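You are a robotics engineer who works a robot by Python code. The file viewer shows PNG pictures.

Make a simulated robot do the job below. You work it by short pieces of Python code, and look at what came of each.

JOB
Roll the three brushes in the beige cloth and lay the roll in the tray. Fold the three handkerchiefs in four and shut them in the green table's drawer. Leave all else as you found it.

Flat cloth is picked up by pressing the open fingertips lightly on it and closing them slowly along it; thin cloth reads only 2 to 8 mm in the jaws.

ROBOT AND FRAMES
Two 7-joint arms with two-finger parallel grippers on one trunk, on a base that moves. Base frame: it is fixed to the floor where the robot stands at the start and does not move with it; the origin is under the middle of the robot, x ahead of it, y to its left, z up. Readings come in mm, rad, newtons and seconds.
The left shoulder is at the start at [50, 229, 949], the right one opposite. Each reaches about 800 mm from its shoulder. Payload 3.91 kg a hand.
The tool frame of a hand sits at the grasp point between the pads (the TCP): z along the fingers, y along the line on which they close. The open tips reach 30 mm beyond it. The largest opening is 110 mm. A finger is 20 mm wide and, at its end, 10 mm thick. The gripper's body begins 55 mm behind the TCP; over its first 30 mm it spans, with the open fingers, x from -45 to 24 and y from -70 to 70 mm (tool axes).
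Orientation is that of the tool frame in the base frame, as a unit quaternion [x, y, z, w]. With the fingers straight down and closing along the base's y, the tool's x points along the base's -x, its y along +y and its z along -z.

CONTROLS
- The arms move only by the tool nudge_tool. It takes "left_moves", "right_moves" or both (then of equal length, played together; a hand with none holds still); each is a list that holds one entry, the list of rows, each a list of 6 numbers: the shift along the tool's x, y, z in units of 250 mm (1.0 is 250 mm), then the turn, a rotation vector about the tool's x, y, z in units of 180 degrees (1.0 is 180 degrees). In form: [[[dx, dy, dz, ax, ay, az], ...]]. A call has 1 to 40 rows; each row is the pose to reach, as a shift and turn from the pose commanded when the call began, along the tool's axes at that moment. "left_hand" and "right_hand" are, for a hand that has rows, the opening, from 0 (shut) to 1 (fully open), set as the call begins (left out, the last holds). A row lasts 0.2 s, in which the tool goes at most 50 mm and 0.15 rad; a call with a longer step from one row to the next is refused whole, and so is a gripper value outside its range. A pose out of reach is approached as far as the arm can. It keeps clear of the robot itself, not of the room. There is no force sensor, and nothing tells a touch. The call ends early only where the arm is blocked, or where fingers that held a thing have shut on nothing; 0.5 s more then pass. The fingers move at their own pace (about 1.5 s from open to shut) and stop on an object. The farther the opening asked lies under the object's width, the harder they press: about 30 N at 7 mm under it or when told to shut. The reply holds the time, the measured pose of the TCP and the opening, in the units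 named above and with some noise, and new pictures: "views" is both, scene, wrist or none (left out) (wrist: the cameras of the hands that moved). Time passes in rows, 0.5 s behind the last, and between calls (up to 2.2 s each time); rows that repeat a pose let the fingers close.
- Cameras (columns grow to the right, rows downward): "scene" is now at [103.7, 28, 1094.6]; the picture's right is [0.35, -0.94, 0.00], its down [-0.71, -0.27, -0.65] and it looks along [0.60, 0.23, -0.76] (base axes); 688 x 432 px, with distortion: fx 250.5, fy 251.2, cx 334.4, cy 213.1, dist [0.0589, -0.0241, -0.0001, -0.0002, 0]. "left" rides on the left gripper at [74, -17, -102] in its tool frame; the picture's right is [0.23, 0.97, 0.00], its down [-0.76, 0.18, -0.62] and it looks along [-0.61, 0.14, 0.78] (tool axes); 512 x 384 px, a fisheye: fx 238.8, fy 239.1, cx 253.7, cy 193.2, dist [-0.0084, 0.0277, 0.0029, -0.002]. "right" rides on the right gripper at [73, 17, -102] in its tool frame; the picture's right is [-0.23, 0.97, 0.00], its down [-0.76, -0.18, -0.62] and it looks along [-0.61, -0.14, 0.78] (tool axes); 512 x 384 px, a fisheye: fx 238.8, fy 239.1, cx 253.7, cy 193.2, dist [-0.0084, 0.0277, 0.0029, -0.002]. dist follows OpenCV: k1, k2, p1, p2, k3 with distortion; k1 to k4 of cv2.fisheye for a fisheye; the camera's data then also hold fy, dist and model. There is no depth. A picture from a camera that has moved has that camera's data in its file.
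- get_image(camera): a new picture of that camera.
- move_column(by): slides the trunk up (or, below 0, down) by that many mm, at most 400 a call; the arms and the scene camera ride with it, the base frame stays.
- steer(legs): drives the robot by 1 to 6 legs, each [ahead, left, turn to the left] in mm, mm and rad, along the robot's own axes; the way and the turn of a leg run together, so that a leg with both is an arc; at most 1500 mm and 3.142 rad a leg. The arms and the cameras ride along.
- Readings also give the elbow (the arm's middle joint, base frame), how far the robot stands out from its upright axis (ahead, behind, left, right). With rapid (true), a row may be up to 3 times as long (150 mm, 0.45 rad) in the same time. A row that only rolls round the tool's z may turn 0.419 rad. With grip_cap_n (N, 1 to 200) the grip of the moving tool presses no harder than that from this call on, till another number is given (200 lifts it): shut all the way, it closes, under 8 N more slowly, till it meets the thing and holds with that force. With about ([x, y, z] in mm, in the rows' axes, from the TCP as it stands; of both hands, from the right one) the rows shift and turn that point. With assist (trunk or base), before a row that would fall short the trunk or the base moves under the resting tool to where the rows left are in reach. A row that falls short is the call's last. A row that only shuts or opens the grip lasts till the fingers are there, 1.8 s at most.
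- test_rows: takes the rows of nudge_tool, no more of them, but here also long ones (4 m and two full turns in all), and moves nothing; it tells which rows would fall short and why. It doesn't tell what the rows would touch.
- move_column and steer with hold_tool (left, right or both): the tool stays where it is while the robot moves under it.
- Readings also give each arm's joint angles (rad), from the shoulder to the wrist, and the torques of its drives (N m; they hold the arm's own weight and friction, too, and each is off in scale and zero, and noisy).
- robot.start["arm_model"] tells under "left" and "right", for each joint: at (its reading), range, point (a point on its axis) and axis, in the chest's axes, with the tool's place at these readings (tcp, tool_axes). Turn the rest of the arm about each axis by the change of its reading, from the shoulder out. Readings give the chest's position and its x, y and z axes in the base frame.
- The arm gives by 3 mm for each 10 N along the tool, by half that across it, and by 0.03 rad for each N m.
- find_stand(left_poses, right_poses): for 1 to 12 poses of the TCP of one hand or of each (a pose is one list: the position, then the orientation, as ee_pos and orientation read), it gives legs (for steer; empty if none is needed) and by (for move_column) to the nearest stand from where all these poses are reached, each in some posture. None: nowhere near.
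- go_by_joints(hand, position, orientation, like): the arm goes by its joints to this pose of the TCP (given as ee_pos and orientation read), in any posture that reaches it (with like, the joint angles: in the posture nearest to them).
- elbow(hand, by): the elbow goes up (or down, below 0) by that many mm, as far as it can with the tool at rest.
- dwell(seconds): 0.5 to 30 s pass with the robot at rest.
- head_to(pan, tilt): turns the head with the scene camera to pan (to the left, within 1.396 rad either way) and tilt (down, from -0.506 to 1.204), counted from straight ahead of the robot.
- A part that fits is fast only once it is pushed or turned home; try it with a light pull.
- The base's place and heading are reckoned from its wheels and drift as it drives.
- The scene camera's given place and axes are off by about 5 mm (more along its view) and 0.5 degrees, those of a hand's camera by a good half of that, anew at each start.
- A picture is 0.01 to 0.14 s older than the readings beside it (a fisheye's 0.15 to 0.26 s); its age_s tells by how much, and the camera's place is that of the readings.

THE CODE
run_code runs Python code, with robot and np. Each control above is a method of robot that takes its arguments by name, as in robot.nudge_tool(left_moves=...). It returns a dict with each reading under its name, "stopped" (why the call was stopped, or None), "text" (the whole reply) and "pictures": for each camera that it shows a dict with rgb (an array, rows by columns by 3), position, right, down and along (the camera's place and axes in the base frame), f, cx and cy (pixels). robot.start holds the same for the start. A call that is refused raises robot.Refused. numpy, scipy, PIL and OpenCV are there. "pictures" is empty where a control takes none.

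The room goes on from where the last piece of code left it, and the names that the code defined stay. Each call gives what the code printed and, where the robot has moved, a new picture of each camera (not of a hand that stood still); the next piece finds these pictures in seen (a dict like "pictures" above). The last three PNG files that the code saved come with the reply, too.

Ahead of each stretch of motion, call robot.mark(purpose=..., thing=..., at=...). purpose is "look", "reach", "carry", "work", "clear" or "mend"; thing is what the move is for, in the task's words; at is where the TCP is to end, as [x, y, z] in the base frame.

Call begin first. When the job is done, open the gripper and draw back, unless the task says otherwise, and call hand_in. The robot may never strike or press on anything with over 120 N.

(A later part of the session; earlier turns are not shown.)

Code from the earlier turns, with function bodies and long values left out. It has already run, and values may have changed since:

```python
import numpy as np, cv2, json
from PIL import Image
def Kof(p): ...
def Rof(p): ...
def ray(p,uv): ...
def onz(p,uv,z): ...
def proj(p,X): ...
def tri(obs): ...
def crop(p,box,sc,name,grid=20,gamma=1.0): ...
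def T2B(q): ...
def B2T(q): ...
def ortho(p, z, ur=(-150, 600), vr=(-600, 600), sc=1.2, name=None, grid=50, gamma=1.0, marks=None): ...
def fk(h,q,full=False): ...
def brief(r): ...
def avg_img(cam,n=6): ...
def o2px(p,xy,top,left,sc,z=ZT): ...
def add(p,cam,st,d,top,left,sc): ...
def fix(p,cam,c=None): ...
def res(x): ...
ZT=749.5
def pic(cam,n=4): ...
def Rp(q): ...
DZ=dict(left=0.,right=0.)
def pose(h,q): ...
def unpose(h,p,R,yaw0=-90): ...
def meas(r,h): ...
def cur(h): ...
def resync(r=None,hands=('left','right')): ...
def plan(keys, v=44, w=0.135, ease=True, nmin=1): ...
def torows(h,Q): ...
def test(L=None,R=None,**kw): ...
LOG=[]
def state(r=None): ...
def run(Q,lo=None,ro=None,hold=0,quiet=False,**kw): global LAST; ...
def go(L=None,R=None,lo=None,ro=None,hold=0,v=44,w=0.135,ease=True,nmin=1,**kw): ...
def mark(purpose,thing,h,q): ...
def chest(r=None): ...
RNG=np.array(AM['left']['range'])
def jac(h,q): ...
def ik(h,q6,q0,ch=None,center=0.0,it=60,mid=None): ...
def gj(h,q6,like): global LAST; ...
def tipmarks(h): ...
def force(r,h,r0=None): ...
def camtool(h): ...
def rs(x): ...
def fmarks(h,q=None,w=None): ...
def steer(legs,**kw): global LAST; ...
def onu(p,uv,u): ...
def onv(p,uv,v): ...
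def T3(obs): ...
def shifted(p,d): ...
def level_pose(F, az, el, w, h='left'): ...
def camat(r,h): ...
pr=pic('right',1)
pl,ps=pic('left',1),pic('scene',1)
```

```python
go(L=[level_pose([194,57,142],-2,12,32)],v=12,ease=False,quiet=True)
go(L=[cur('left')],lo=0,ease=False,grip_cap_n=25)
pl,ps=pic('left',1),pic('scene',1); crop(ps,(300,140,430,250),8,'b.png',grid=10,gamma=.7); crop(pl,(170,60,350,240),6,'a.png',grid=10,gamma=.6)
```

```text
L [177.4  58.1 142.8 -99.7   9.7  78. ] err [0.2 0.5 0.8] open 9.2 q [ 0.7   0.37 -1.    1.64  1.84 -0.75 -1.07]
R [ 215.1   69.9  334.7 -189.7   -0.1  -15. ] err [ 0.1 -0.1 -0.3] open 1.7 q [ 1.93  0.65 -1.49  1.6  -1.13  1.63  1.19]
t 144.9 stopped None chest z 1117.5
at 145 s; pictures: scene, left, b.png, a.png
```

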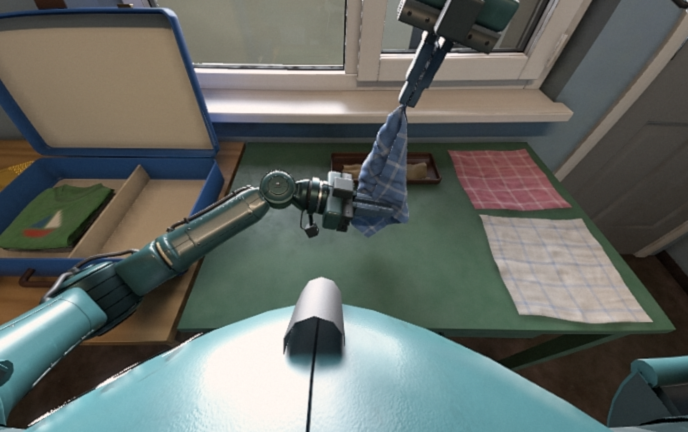

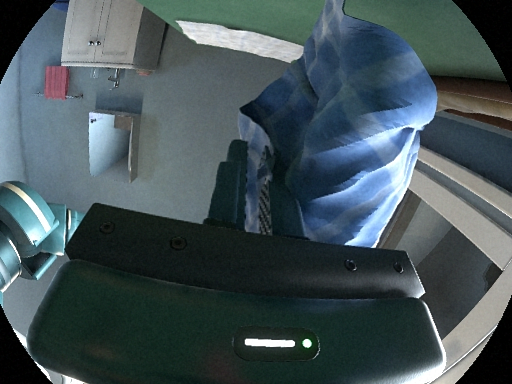

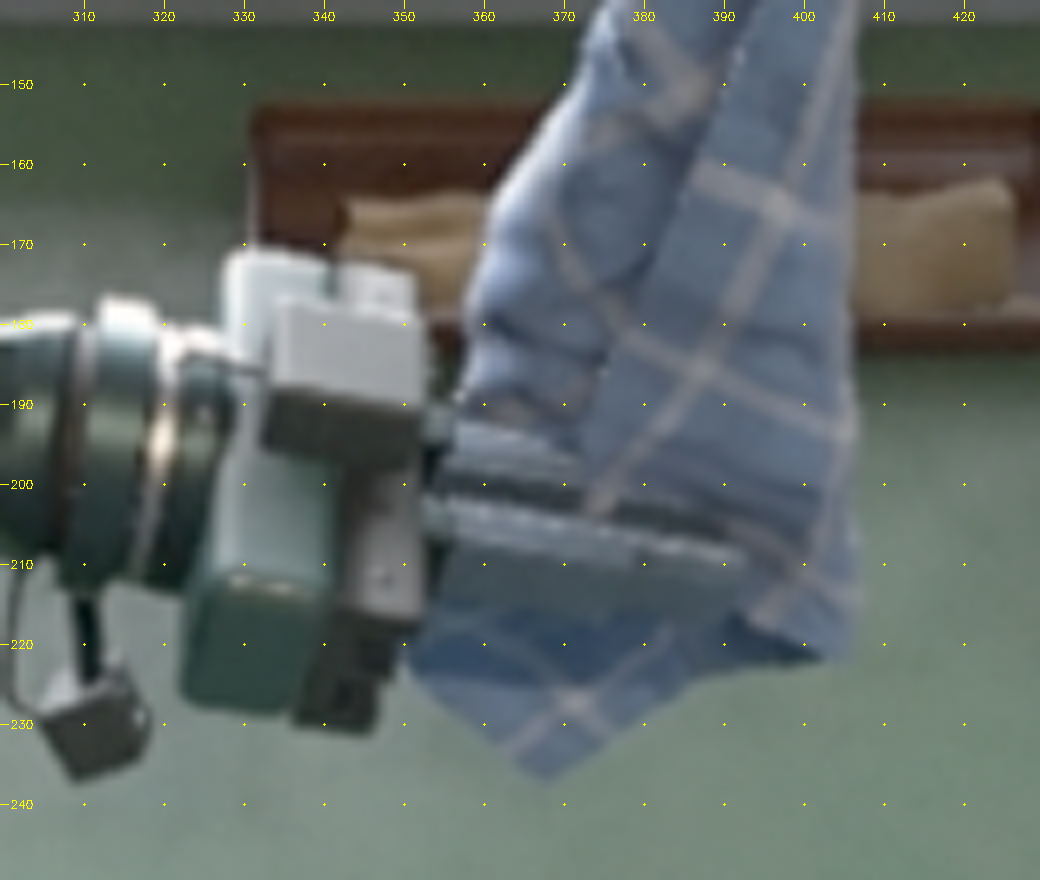

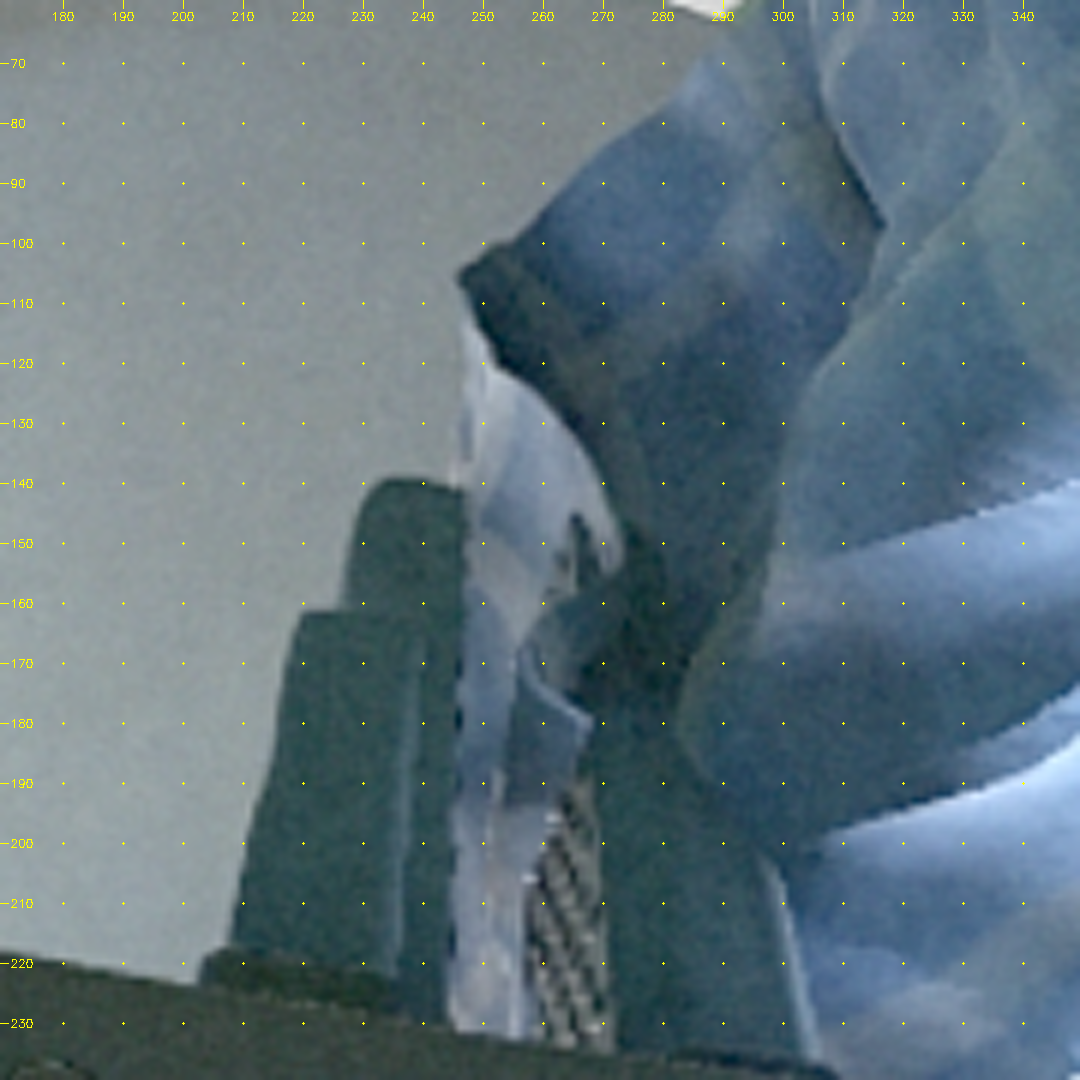

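```python
LAST=robot.dwell(seconds=0.5); state()
pl=pic('left',2); crop(pl,(200,90,320,240),7,'a.png',grid=10,gamma=.6)
```

```text
L [177.4  58.1 142.9 -99.7   9.7  78. ] err [0.2 0.5 0.9] open 7.9 q [ 0.7   0.37 -1.    1.64  1.84 -0.75 -1.07]
R [ 215.1   69.9  334.7 -189.7   -0.1  -15. ] err [ 0.1 -0.1 -0.3] open 1.7 q [ 1.93  0.65 -1.49  1.6  -1.13  1.63  1.19]
t 145.8 stopped None chest z 1117.5
at 146 s; pictures: scene, a.png
```

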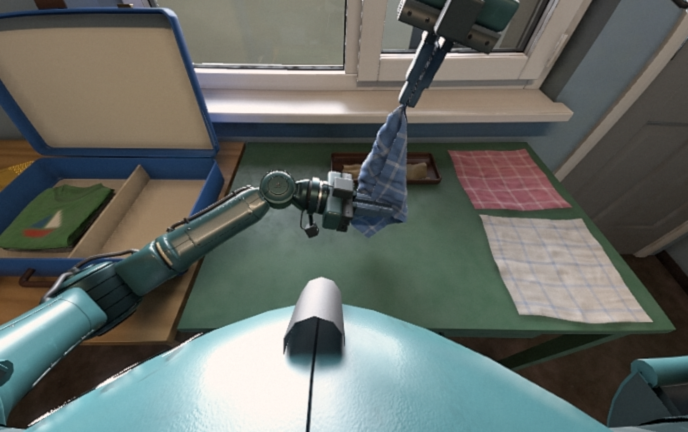

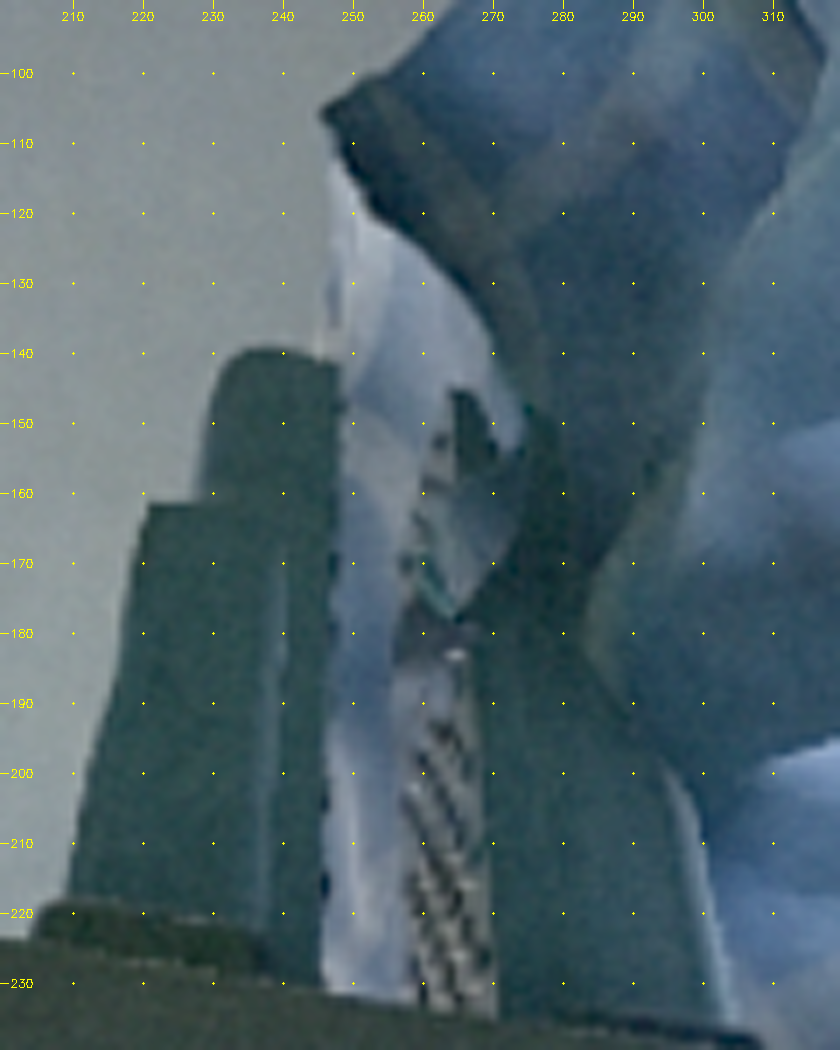

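```python
Lq=[[172,110,150,-95,5,66],[168,175,172,-92,2,48],[152,252,225,-90,0,20],[140,275,262,-90,0,2]]
Rq=[[210,70,332,-190,0,-15],[195,70,320,-190,0,-13],[160,72,297,-190,0,-10],[140,76,284,-190,0,-8]]
test(L=Lq,R=Rq)
mark('work','spreading the blue handkerchief','left',Lq[-1])
go(L=[cur('left')],lo=0,ease=False,grip_cap_n=200)
go(L=Lq,R=Rq,v=30,hold=2)
pl,pr,ps=pic('left',1),pic('right',1),pic('scene',1); crop(ps,(230,110,460,310),5,'b.png',grid=20,gamma=.7)
```

```text
12 rows: every row is in reach
L [177.4  58.1 142.8 -99.4   9.3  77.9] err [0.2 0.5 0.8] open 7.9 q [ 0.7   0.37 -1.    1.64  1.84 -0.75 -1.07]
R [ 215.1   69.9  334.7 -189.7   -0.1  -15. ] err [ 0.1 -0.1 -0.3] open 1.7 q [ 1.93  0.65 -1.49  1.6  -1.13  1.63  1.19]
t 146.1 stopped None chest z 1117.5
L [140.  275.5 263.1 -89.9   0.1   1.7] err [-0.   0.5  1.1] open 7.9 q [ 1.67  0.57 -1.31  1.93  1.77 -1.8  -0.17]
R [ 140.    77.3  284.2 -189.9    0.    -8.5] err [-0.   1.3  0.2] open 1.7 q [ 1.92  0.71 -1.54  1.95 -1.18  1.57  1.45]
t 149.1 stopped None chest z 1117.2
at 149 s; pictures: scene, right, left, b.png
```

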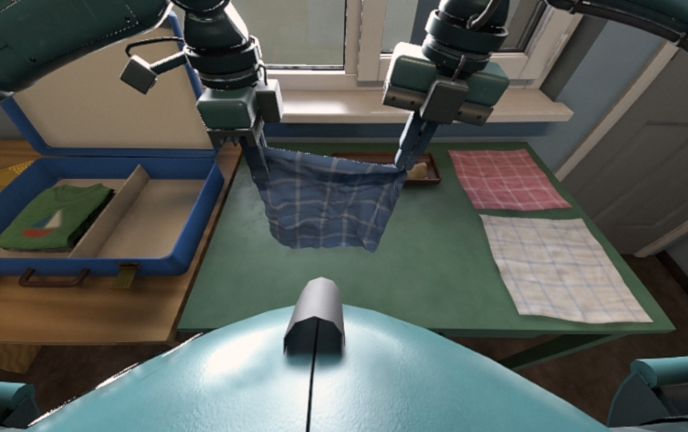

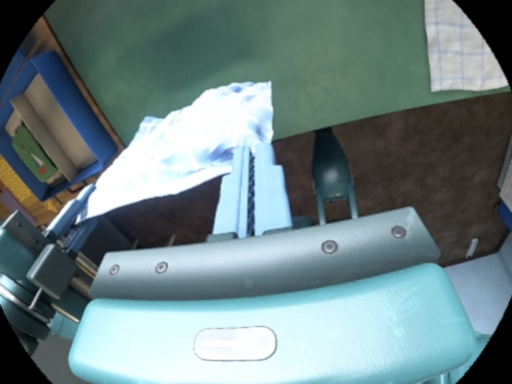

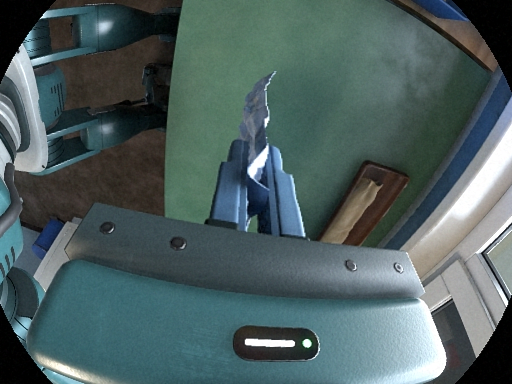

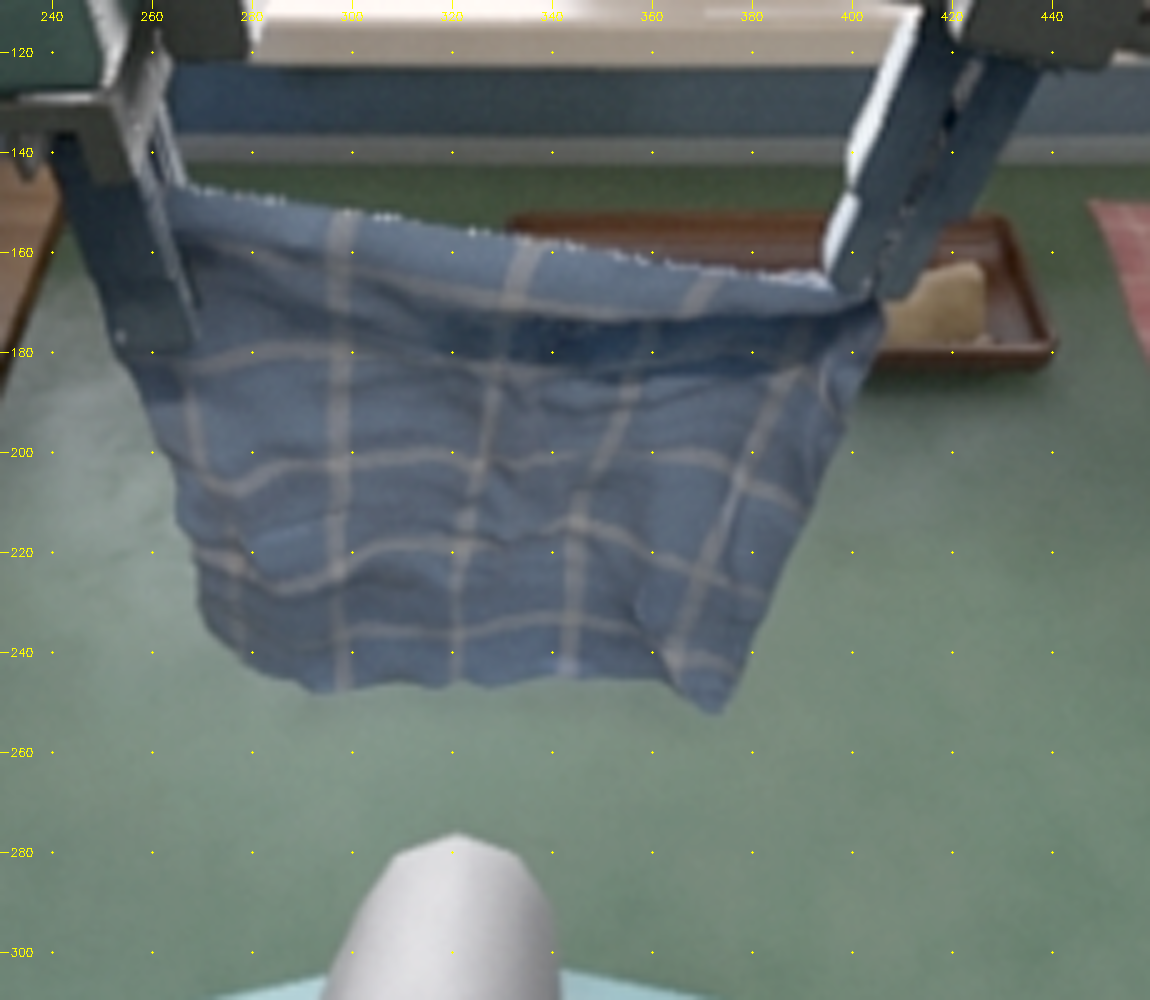

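```python
pth=[(85,252,0,20),(52,226,0,20),(70,206,2,19),(125,196,6,17),(210,150,12,12),(280,85,16,6),(312,42,18,3)]
Lq=[[u,274,z,-90,0,2] for u,z,du,dz in pth]; Rq=[[u+du,77,z+dz,-190,0,-6] for u,z,du,dz in pth]
test(L=Lq,R=Rq)
mark('work','laying the blue handkerchief flat','left',Lq[-1])
go(L=Lq,R=Rq,v=26)
pl,pr,ps=pic('left',2),pic('right',2),pic('scene',4)
ortho(ps,ZT+3,ur=(20,400),vr=(0,360),sc=2.6,grid=50,name='a.png');
```

```text
12 rows: every row is in reach
L [311.  272.6  43.7 -90.1  -0.1   1.7] err [-1.  -1.4  1.7] open 7.9 q [ 1.36  0.3  -1.56  1.13  1.43 -1.42 -0.74]
R [ 329.    79.5   45.7 -189.8    0.1   -6.6] err [-1.   2.5  0.7] open 1.7 q [ 1.46  0.33 -1.73  1.06 -1.48  1.28  0.88]
t 154.6 stopped None chest z 1117.4
at 155 s; pictures: scene, right, left, a.png
```

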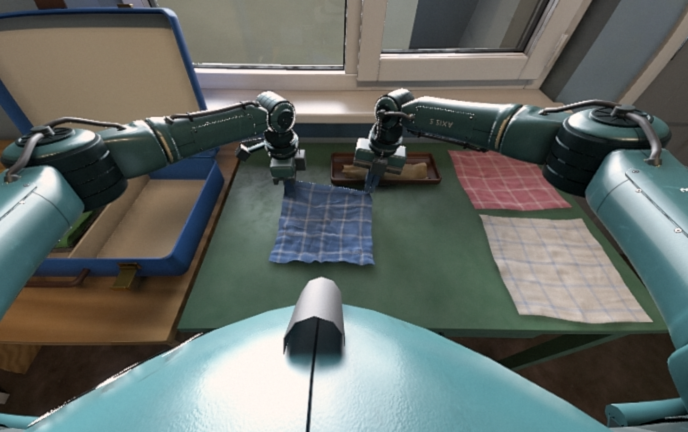

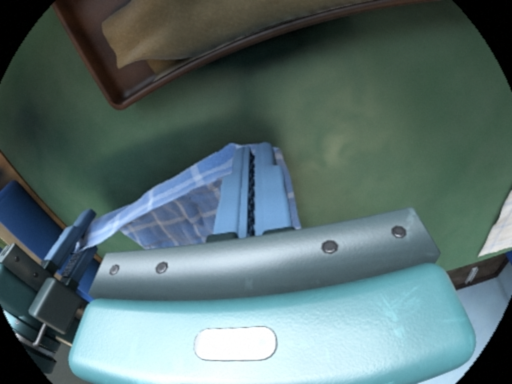

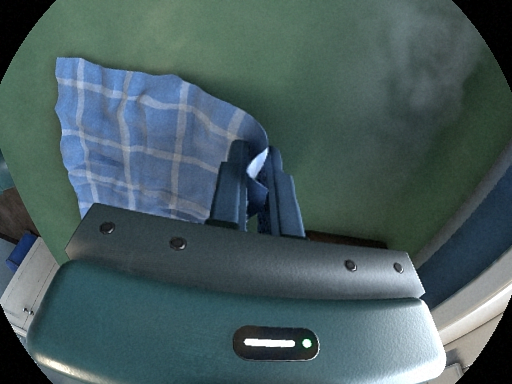

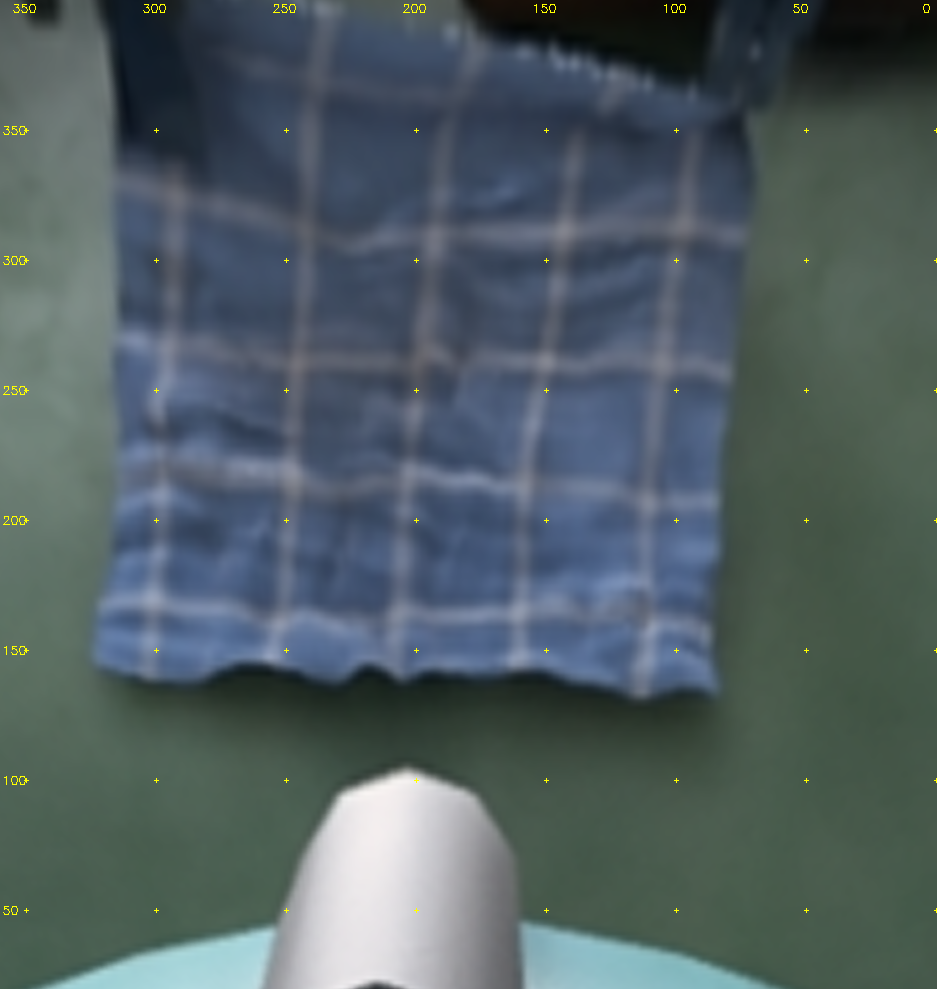

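```python
Lq=[[300,277,56,-90,-5,2],[266,281,62,-90,-18,1],[230,286,46,-90,-32,0],[199,289,18,-90,-44,0]]
Rq=[[313,83,70,-190,-6,-6],[262,87,84,-188,-20,-5],[202,91,62,-186,-35,-4],[155,94,14,-184,-48,-3]]
test(L=Lq,R=Rq)
mark('work','first fold of the blue handkerchief','left',Lq[-1])
go(L=Lq,R=Rq,v=22,w=0.11)
pl,pr,ps=pic('left',2),pic('right',2),pic('scene',4)
a=ortho(ps,ZT+6,ur=(60,320),vr=(40,360),sc=2.2); b=ortho(pl,ZT+6,ur=(60,320),vr=(200,400),sc=2.2); c=ortho(pr,ZT+6,ur=(60,320),vr=(20,220),sc=2.2)
Image.fromarray(np.hstack([a,b,c])).save('a.png')
```

```text
8 rows: every row is in reach
L [199.2 288.4  19.1 -90.  -44.2   0.4] err [ 0.2 -0.6  1.1] open 2.0 q [ 1.18  0.62 -1.88  2.11  0.22 -1.41  0.22]
R [ 155.5   94.6   15.5 -184.1  -48.4   -3.3] err [0.5 0.6 1.5] open 1.7 q [ 1.65  0.19 -2.52  2.22 -2.87  1.42  2.6 ]
t 157.7 stopped None chest z 1119.8
at 158 s; pictures: scene, right, left, a.png
```

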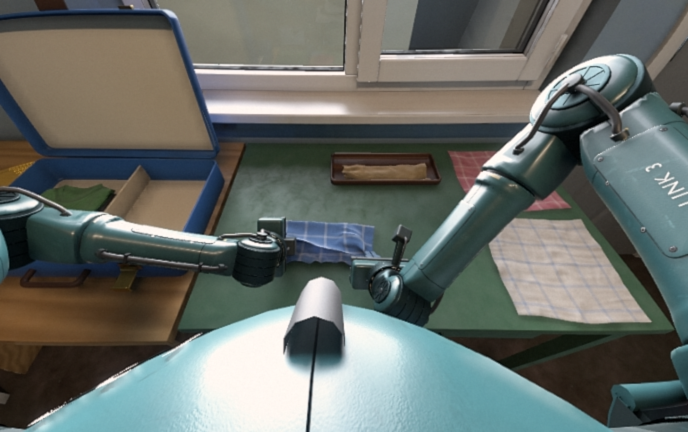

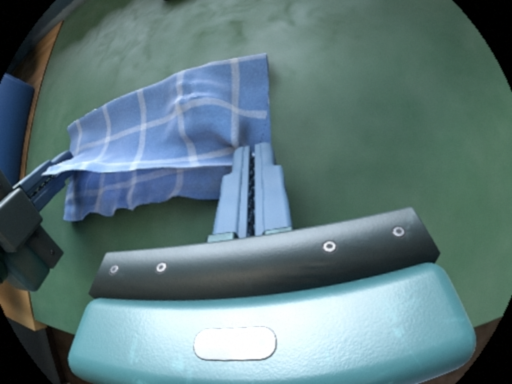

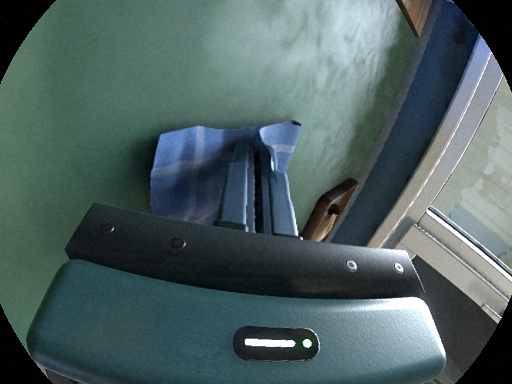

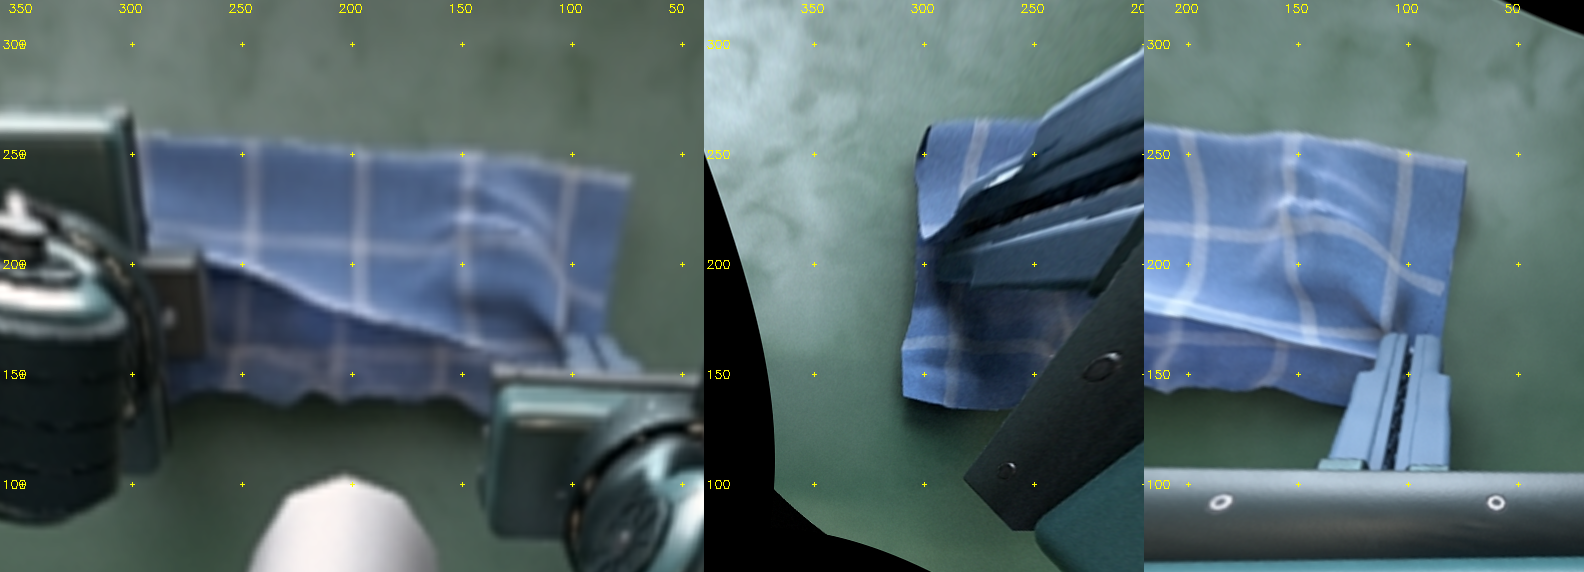

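```python
mark('clear','blue handkerchief, first fold','left',[140,300,80,-90,-15,0])
Lq=[[170,290,24,-90,-43,0],[138,292,32,-90,-38,0],[135,305,80,-90,-15,0]]
Rq=[[143,92,22,-184,-44,-3],[135,85,45,-183,-32,-2],[165,70,80,-180,-8,0]]
test(L=Lq,R=Rq)
go(L=[[198,289,19,-90,-44,0]],R=[cur('right')],lo=20,ro=20,ease=False,quiet=True)
go(L=Lq,R=Rq,v=22)
pl,pr,ps=pic('left',2),pic('right',2),pic('scene',4)
a=ortho(ps,ZT+6,ur=(60,320),vr=(40,360),sc=2.2); b=ortho(pl,ZT+6,ur=(60,320),vr=(200,400),sc=2.2); c=ortho(pr,ZT+6,ur=(60,320),vr=(20,220),sc=2.2)
Image.fromarray(np.hstack([a,b,c])).save('a.png')
```

```text
8 rows: every row is in reach
L [135.5 305.3  80.6 -90.  -15.    0. ] err [0.5 0.3 0.6] open 20.1 q [ 1.36  0.73 -1.63  2.22  1.06 -1.5  -0.04]
R [ 165.    70.6   80.  -180.1   -7.9   -0.4] err [ 0.   0.6 -0. ] open 19.8 q [ 1.85  0.54 -2.13  2.02 -1.67  1.08  1.46]
t 161.2 stopped None chest z 1116.6
at 161 s; pictures: scene, right, left, a.png
```

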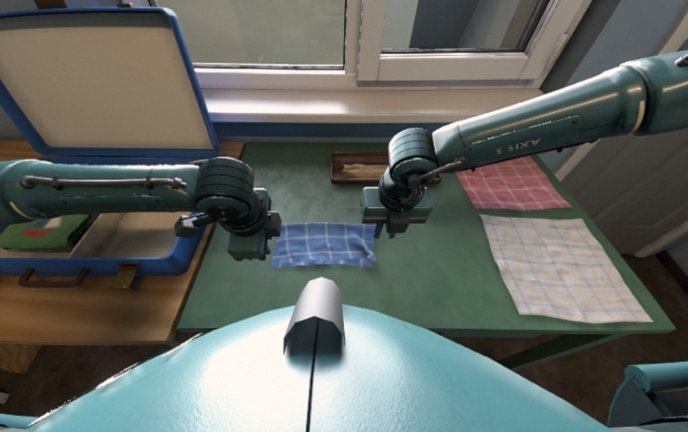

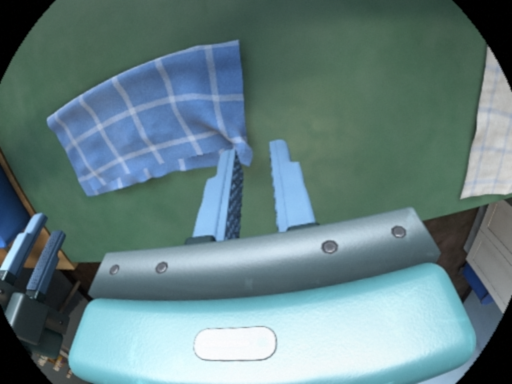

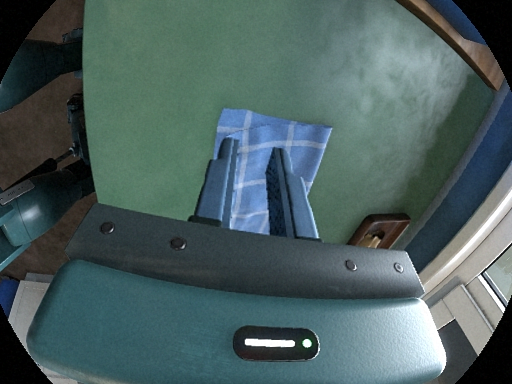

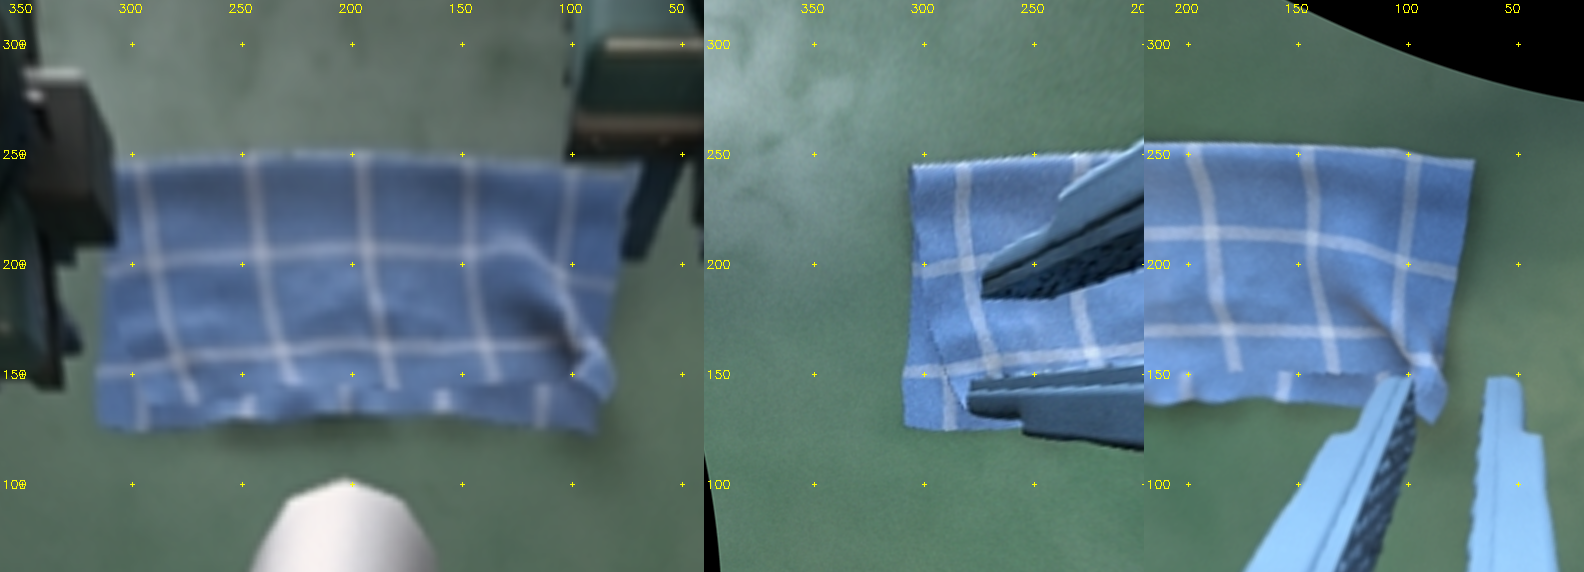

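```python
import inspect
state()
p=pic('scene',3)
ortho(p,ZT,ur=(-50,620),vr=(-520,520),sc=1.2,name='o1.png',grid=50)
```

```text
L [135.5 305.3  80.6 -90.  -15.    0. ] err [0.5 0.3 0.6] open 20.1 q [ 1.36  0.73 -1.63  2.22  1.06 -1.5  -0.04]
R [ 165.    70.6   80.  -180.1   -7.9   -0.4] err [ 0.   0.6 -0. ] open 19.8 q [ 1.85  0.54 -2.13  2.02 -1.67  1.08  1.46]
t 161.2 stopped None chest z 1116.6
at 161 s; pictures: o1.png
```

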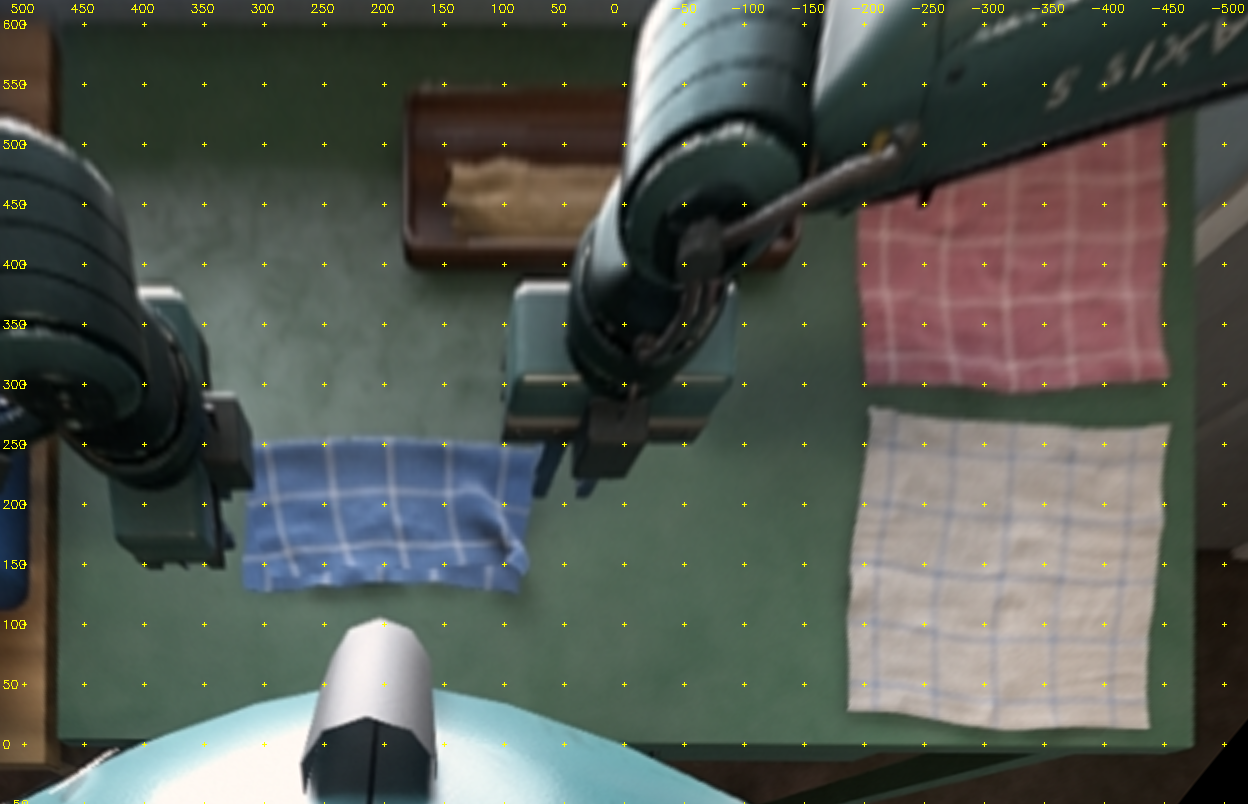

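```python
pl=pic('left',3); pr=pic('right',3)
ortho(pl,ZT+2,ur=(80,300),vr=(30,360),sc=3,name='o1.png',grid=20,marks=fmarks('left'))
ortho(pr,ZT+2,ur=(80,300),vr=(30,360),sc=3,name='o2.png',grid=20,marks=fmarks('right'))
ortho(p,ZT+2,ur=(80,300),vr=(30,360),sc=3,name='o3.png',grid=20)
```

```text
at 161 s; pictures: o1.png, o2.png, o3.png
```

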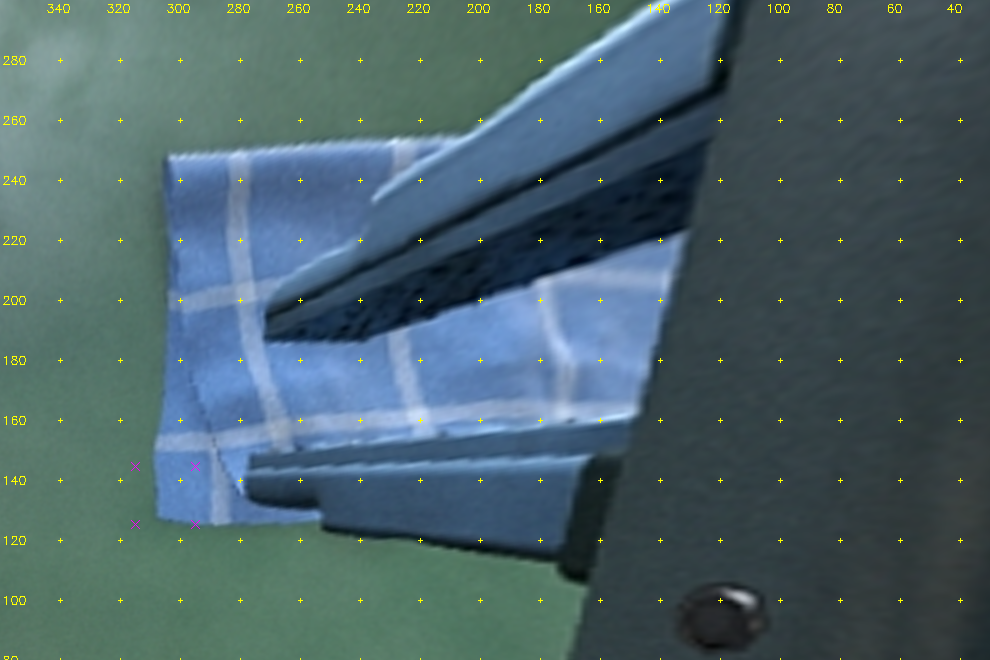

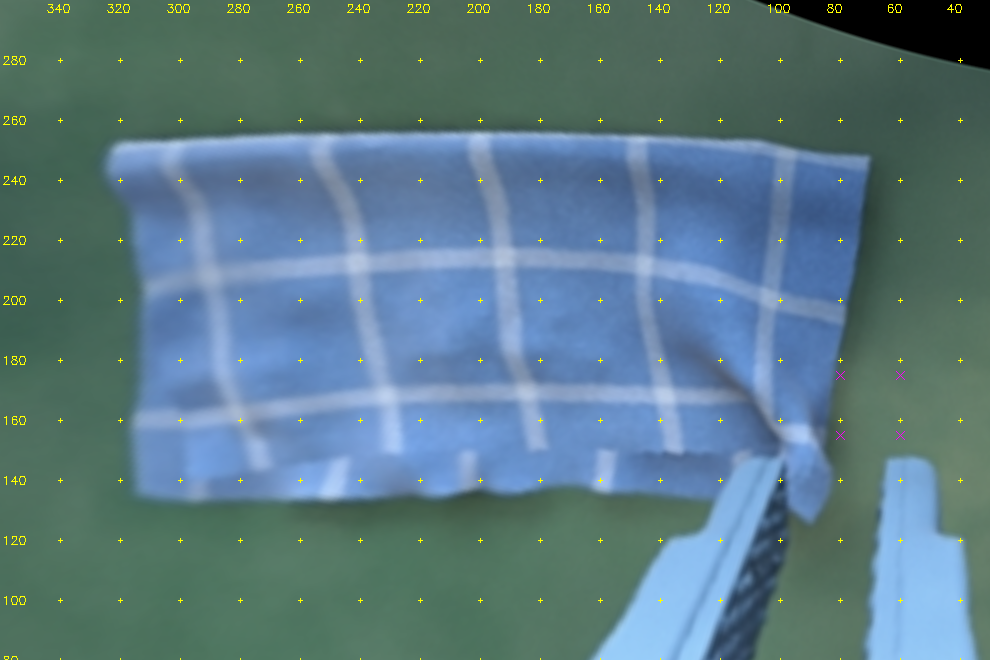

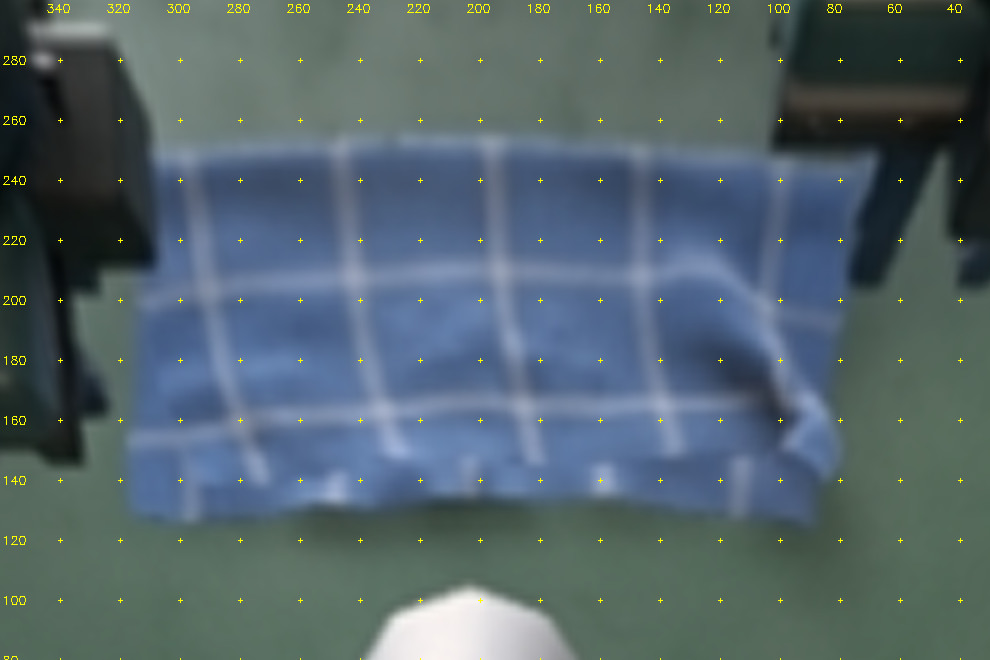

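```python
for r in LOG[-10:]:
    print(r['t'],[ (np.round(unpose(h,*meas(r,h),-135)).astype(int).tolist(), r[h+'_opening']) for h in('left','right')])
print(DZ, RNG.round(2))
test(R=[[180,200,80,-180,0,0],[182,298,40,-180,0,3],[182,298,0,-180,0,3],[182,270,45,-180,0,-3],[182,195,80,-180,0,-20],[182,105,12,-180,0,-38],[182,60,50,-180,0,-38]])
q=LAST['right_joint angles']
for k in [[180,200,80,-180,0,0],[182,298,40,-180,0,3],[182,298,0,-180,0,3],[182,270,45,-180,0,-3],[182,195,80,-180,0,-20],[182,105,12,-180,0,-38],[182,60,50,-180,0,-38]]:
    q,e,a,el=ik('right',k,q); print(np.round(q,2),round(e,1),round(a,3),el.round())
```

```text
140.9 [([180, 53, 150, -100, 10, 78], 31.7), ([215, 70, 335, -190, 0, -15], 1.7)]
142.4 [([179, 48, 153, -100, 10, 78], 31.7), ([215, 70, 335, -190, 0, -15], 1.7)]
143.5 [([177, 58, 143, -100, 10, 78], 31.7), ([215, 70, 335, -190, 0, -15], 1.7)]
144.9 [([177, 58, 143, -100, 10, 78], 9.2), ([215, 70, 335, -190, 0, -15], 1.7)]
146.1 [([177, 58, 143, -99, 9, 78], 7.9), ([215, 70, 335, -190, 0, -15], 1.7)]
149.1 [([140, 276, 263, -90, 0, 2], 7.9), ([140, 77, 284, -190, 0, -8], 1.7)]
154.6 [([311, 273, 44, -90, 0, 2], 7.9), ([329, 80, 46, -190, 0, -7], 1.7)]
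157.7 [([199, 288, 19, -90, -44, 0], 2.0), ([156, 95, 16, -184, -48, -3], 1.7)]
159.0 [([199, 289, 20, -90, -44, 0], 19.5), ([155, 94, 14, -184, -48, -3], 19.8)]
161.2 [([136, 305, 81, -90, -15, 0], 20.1), ([165, 71, 80, -180, -8, 0], 19.8)]
{'left': -1.7, 'right': 1.7} [[-1.15  2.97]
 [-0.4   2.57]
 [-2.57  2.57]
 [ 0.03  2.51]
 [-2.86  2.86]
 [-2.01  2.01]
 [-3.    3.  ]]
16 rows: right hand would fall short: row 6, 7, 8 (row 6: the arm would meet the other arm; short by 21.0 mm and 0.017 rad; another posture of the arm reaches the last pose; with assist the robot looks for a place from which the rows are in reach)
[ 1.74  0.14 -1.98  1.59 -1.4   1.18  1.38] 0.0 0.0 [ 108.  -70. 1161.]
[ 1.6  -0.22 -1.99  1.16 -1.37  1.24  1.35] 0.0 0.0 [ 100.   41. 1118.]
[ 1.52 -0.25 -2.04  1.1  -1.41  1.19  1.33] 0.0 0.0 [  96.   48. 1093.]
[ 1.63 -0.05 -1.98  1.37 -1.4   1.13  1.38] 0.0 0.0 [ 110.  -11. 1128.]
[ 1.67  0.4  -1.94  1.75 -1.43  0.89  1.27] 0.0 0.0 [  94. -150. 1137.]
[ 1.37  0.79 -1.9   1.75 -1.25  0.63  0.66] 0.0 0.0 [  27. -254. 1065.]
[ 1.43  0.94 -1.86  1.81 -1.17  0.74  0.58] 0.0 0.0 [  -3. -285. 1084.]
at 161 s; pictures: scene
```

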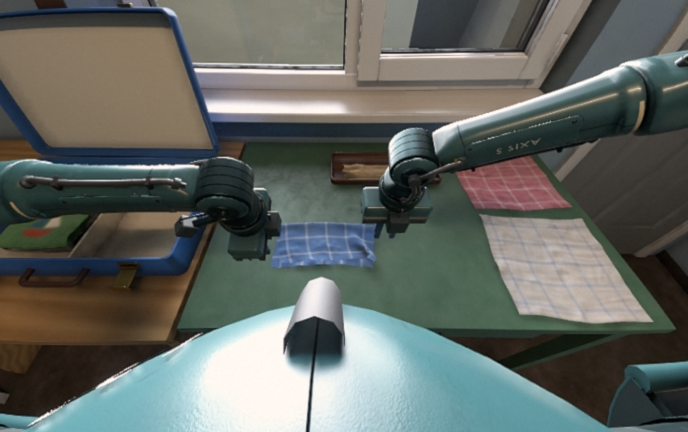

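```python
Lk=[[120,390,160,-90,-5,0],[105,450,215,-90,0,0]]
Rk=[[176,190,75,-180,-3,0],[182,299,28,-180,0,3]]
test(L=Lk,R=Rk)
mark('reach','blue handkerchief','right',Rk[-1])
go(L=Lk,R=Rk,ro=36)
rA=LAST
pr=pic('right',3)
ortho(pr,ZT+2,ur=(90,290),vr=(160,380),sc=4,name='o2.png',grid=20,marks=fmarks('right'))
```

```text
8 rows: every row is in reach
L [105.7 450.7 215.5 -90.1  -0.2   0. ] err [0.7 0.7 0.5] open 20.1 q [ 1.6   1.19 -1.36  2.2   1.72 -1.75 -0.55]
R [ 181.2  299.6   27.2 -180.     0.1    3. ] err [-0.8  0.6 -0.8] open 35.6 q [ 1.56 -0.23 -1.99  1.14 -1.41  1.24  1.35]
t 163.4 stopped None chest z 1116.7
at 163 s; pictures: scene, right, left, o2.png
```

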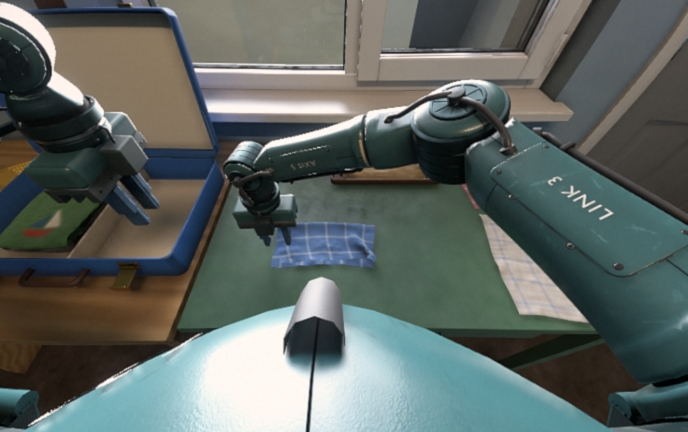

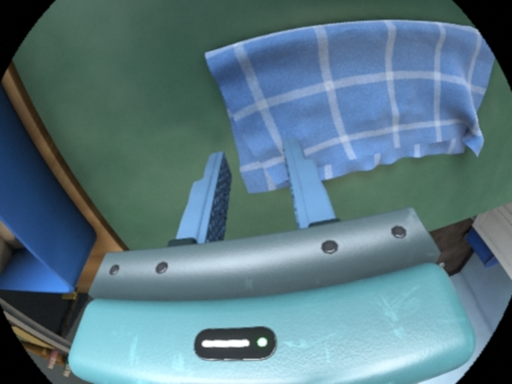

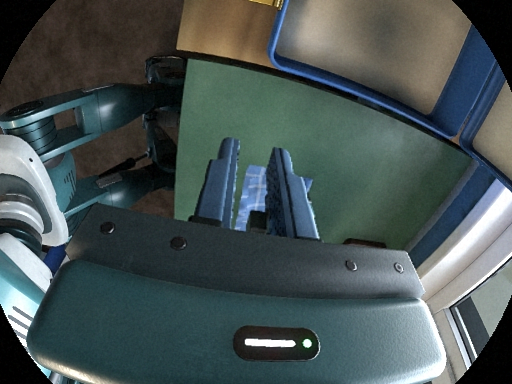

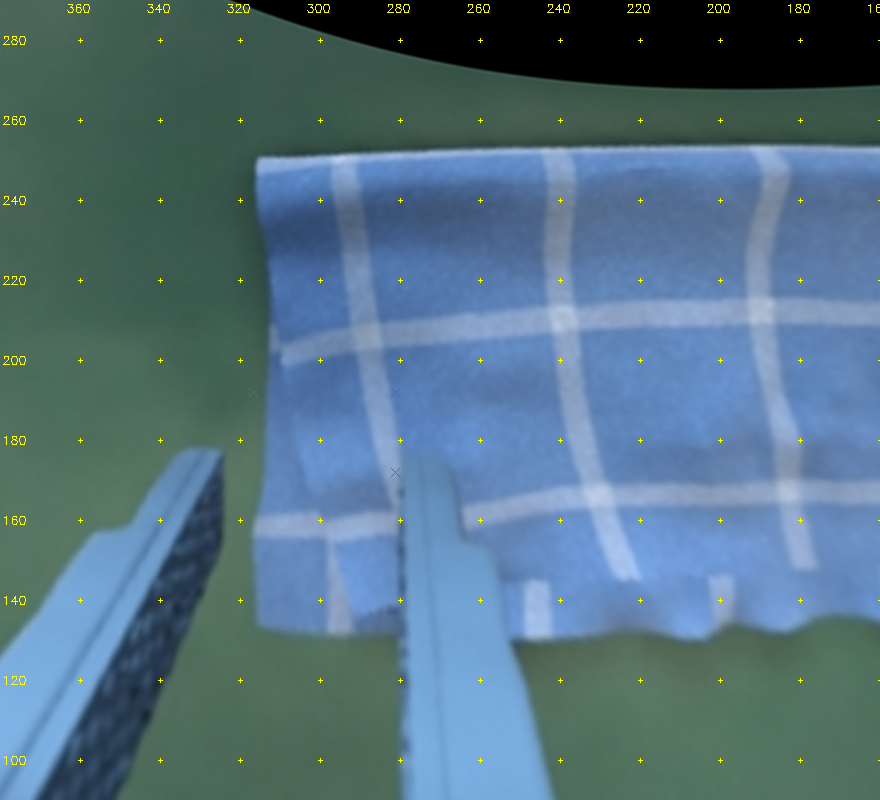

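```python
mark('reach','blue handkerchief','right',[185,300,-1,-180,0,3])
go(R=[[185,300,-1,-180,0,3]],v=14)
print(force(LAST,'right',rA).round(1))
```

```text
L [105.2 450.1 215.6 -90.2  -0.2   0. ] err [0.2 0.1 0.6] open 20.1 q [ 1.6   1.19 -1.36  2.2   1.72 -1.75 -0.55]
R [ 184.6  300.     1.5 -180.    -0.1    2.8] err [-0.4  0.   2.5] open 35.6 q [ 1.5  -0.25 -2.02  1.08 -1.43  1.21  1.32]
t 164.4 stopped None chest z 1116.9
[-0.7 -1.3  6.8]
at 164 s; pictures: scene, right
```

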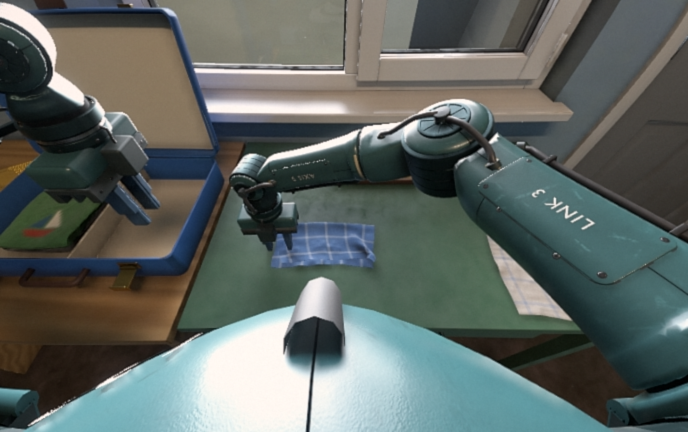

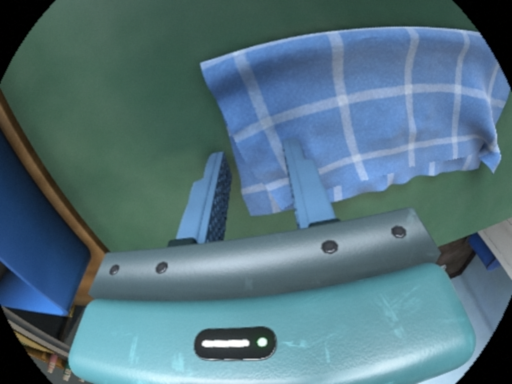

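```python
mark('work','blue handkerchief','right',[185,290,-1,-180,0,3])
go(R=[[185,290,-1,-180,0,3]],ro=0,nmin=3,ease=False,hold=3,grip_cap_n=20)
pr=pic('right',3)
ortho(pr,ZT+2,ur=(90,270),vr=(60,380),sc=3.5,name='o2.png',grid=20,marks=fmarks('right'))
crop(pr,(170,60,370,230),4,'c.png',0)
```

```text
L [105.4 450.4 215.3 -90.1  -0.2   0. ] err [0.4 0.4 0.3] open 20.1 q [ 1.6   1.19 -1.36  2.2   1.72 -1.75 -0.55]
R [ 185.1  291.2    1.7 -179.9   -0.1    3.1] err [0.1 1.2 2.7] open 5.6 q [ 1.52 -0.22 -2.02  1.12 -1.44  1.2   1.33]
t 165.8 stopped None chest z 1116.7
at 166 s; pictures: scene, right, o2.png, c.png
```

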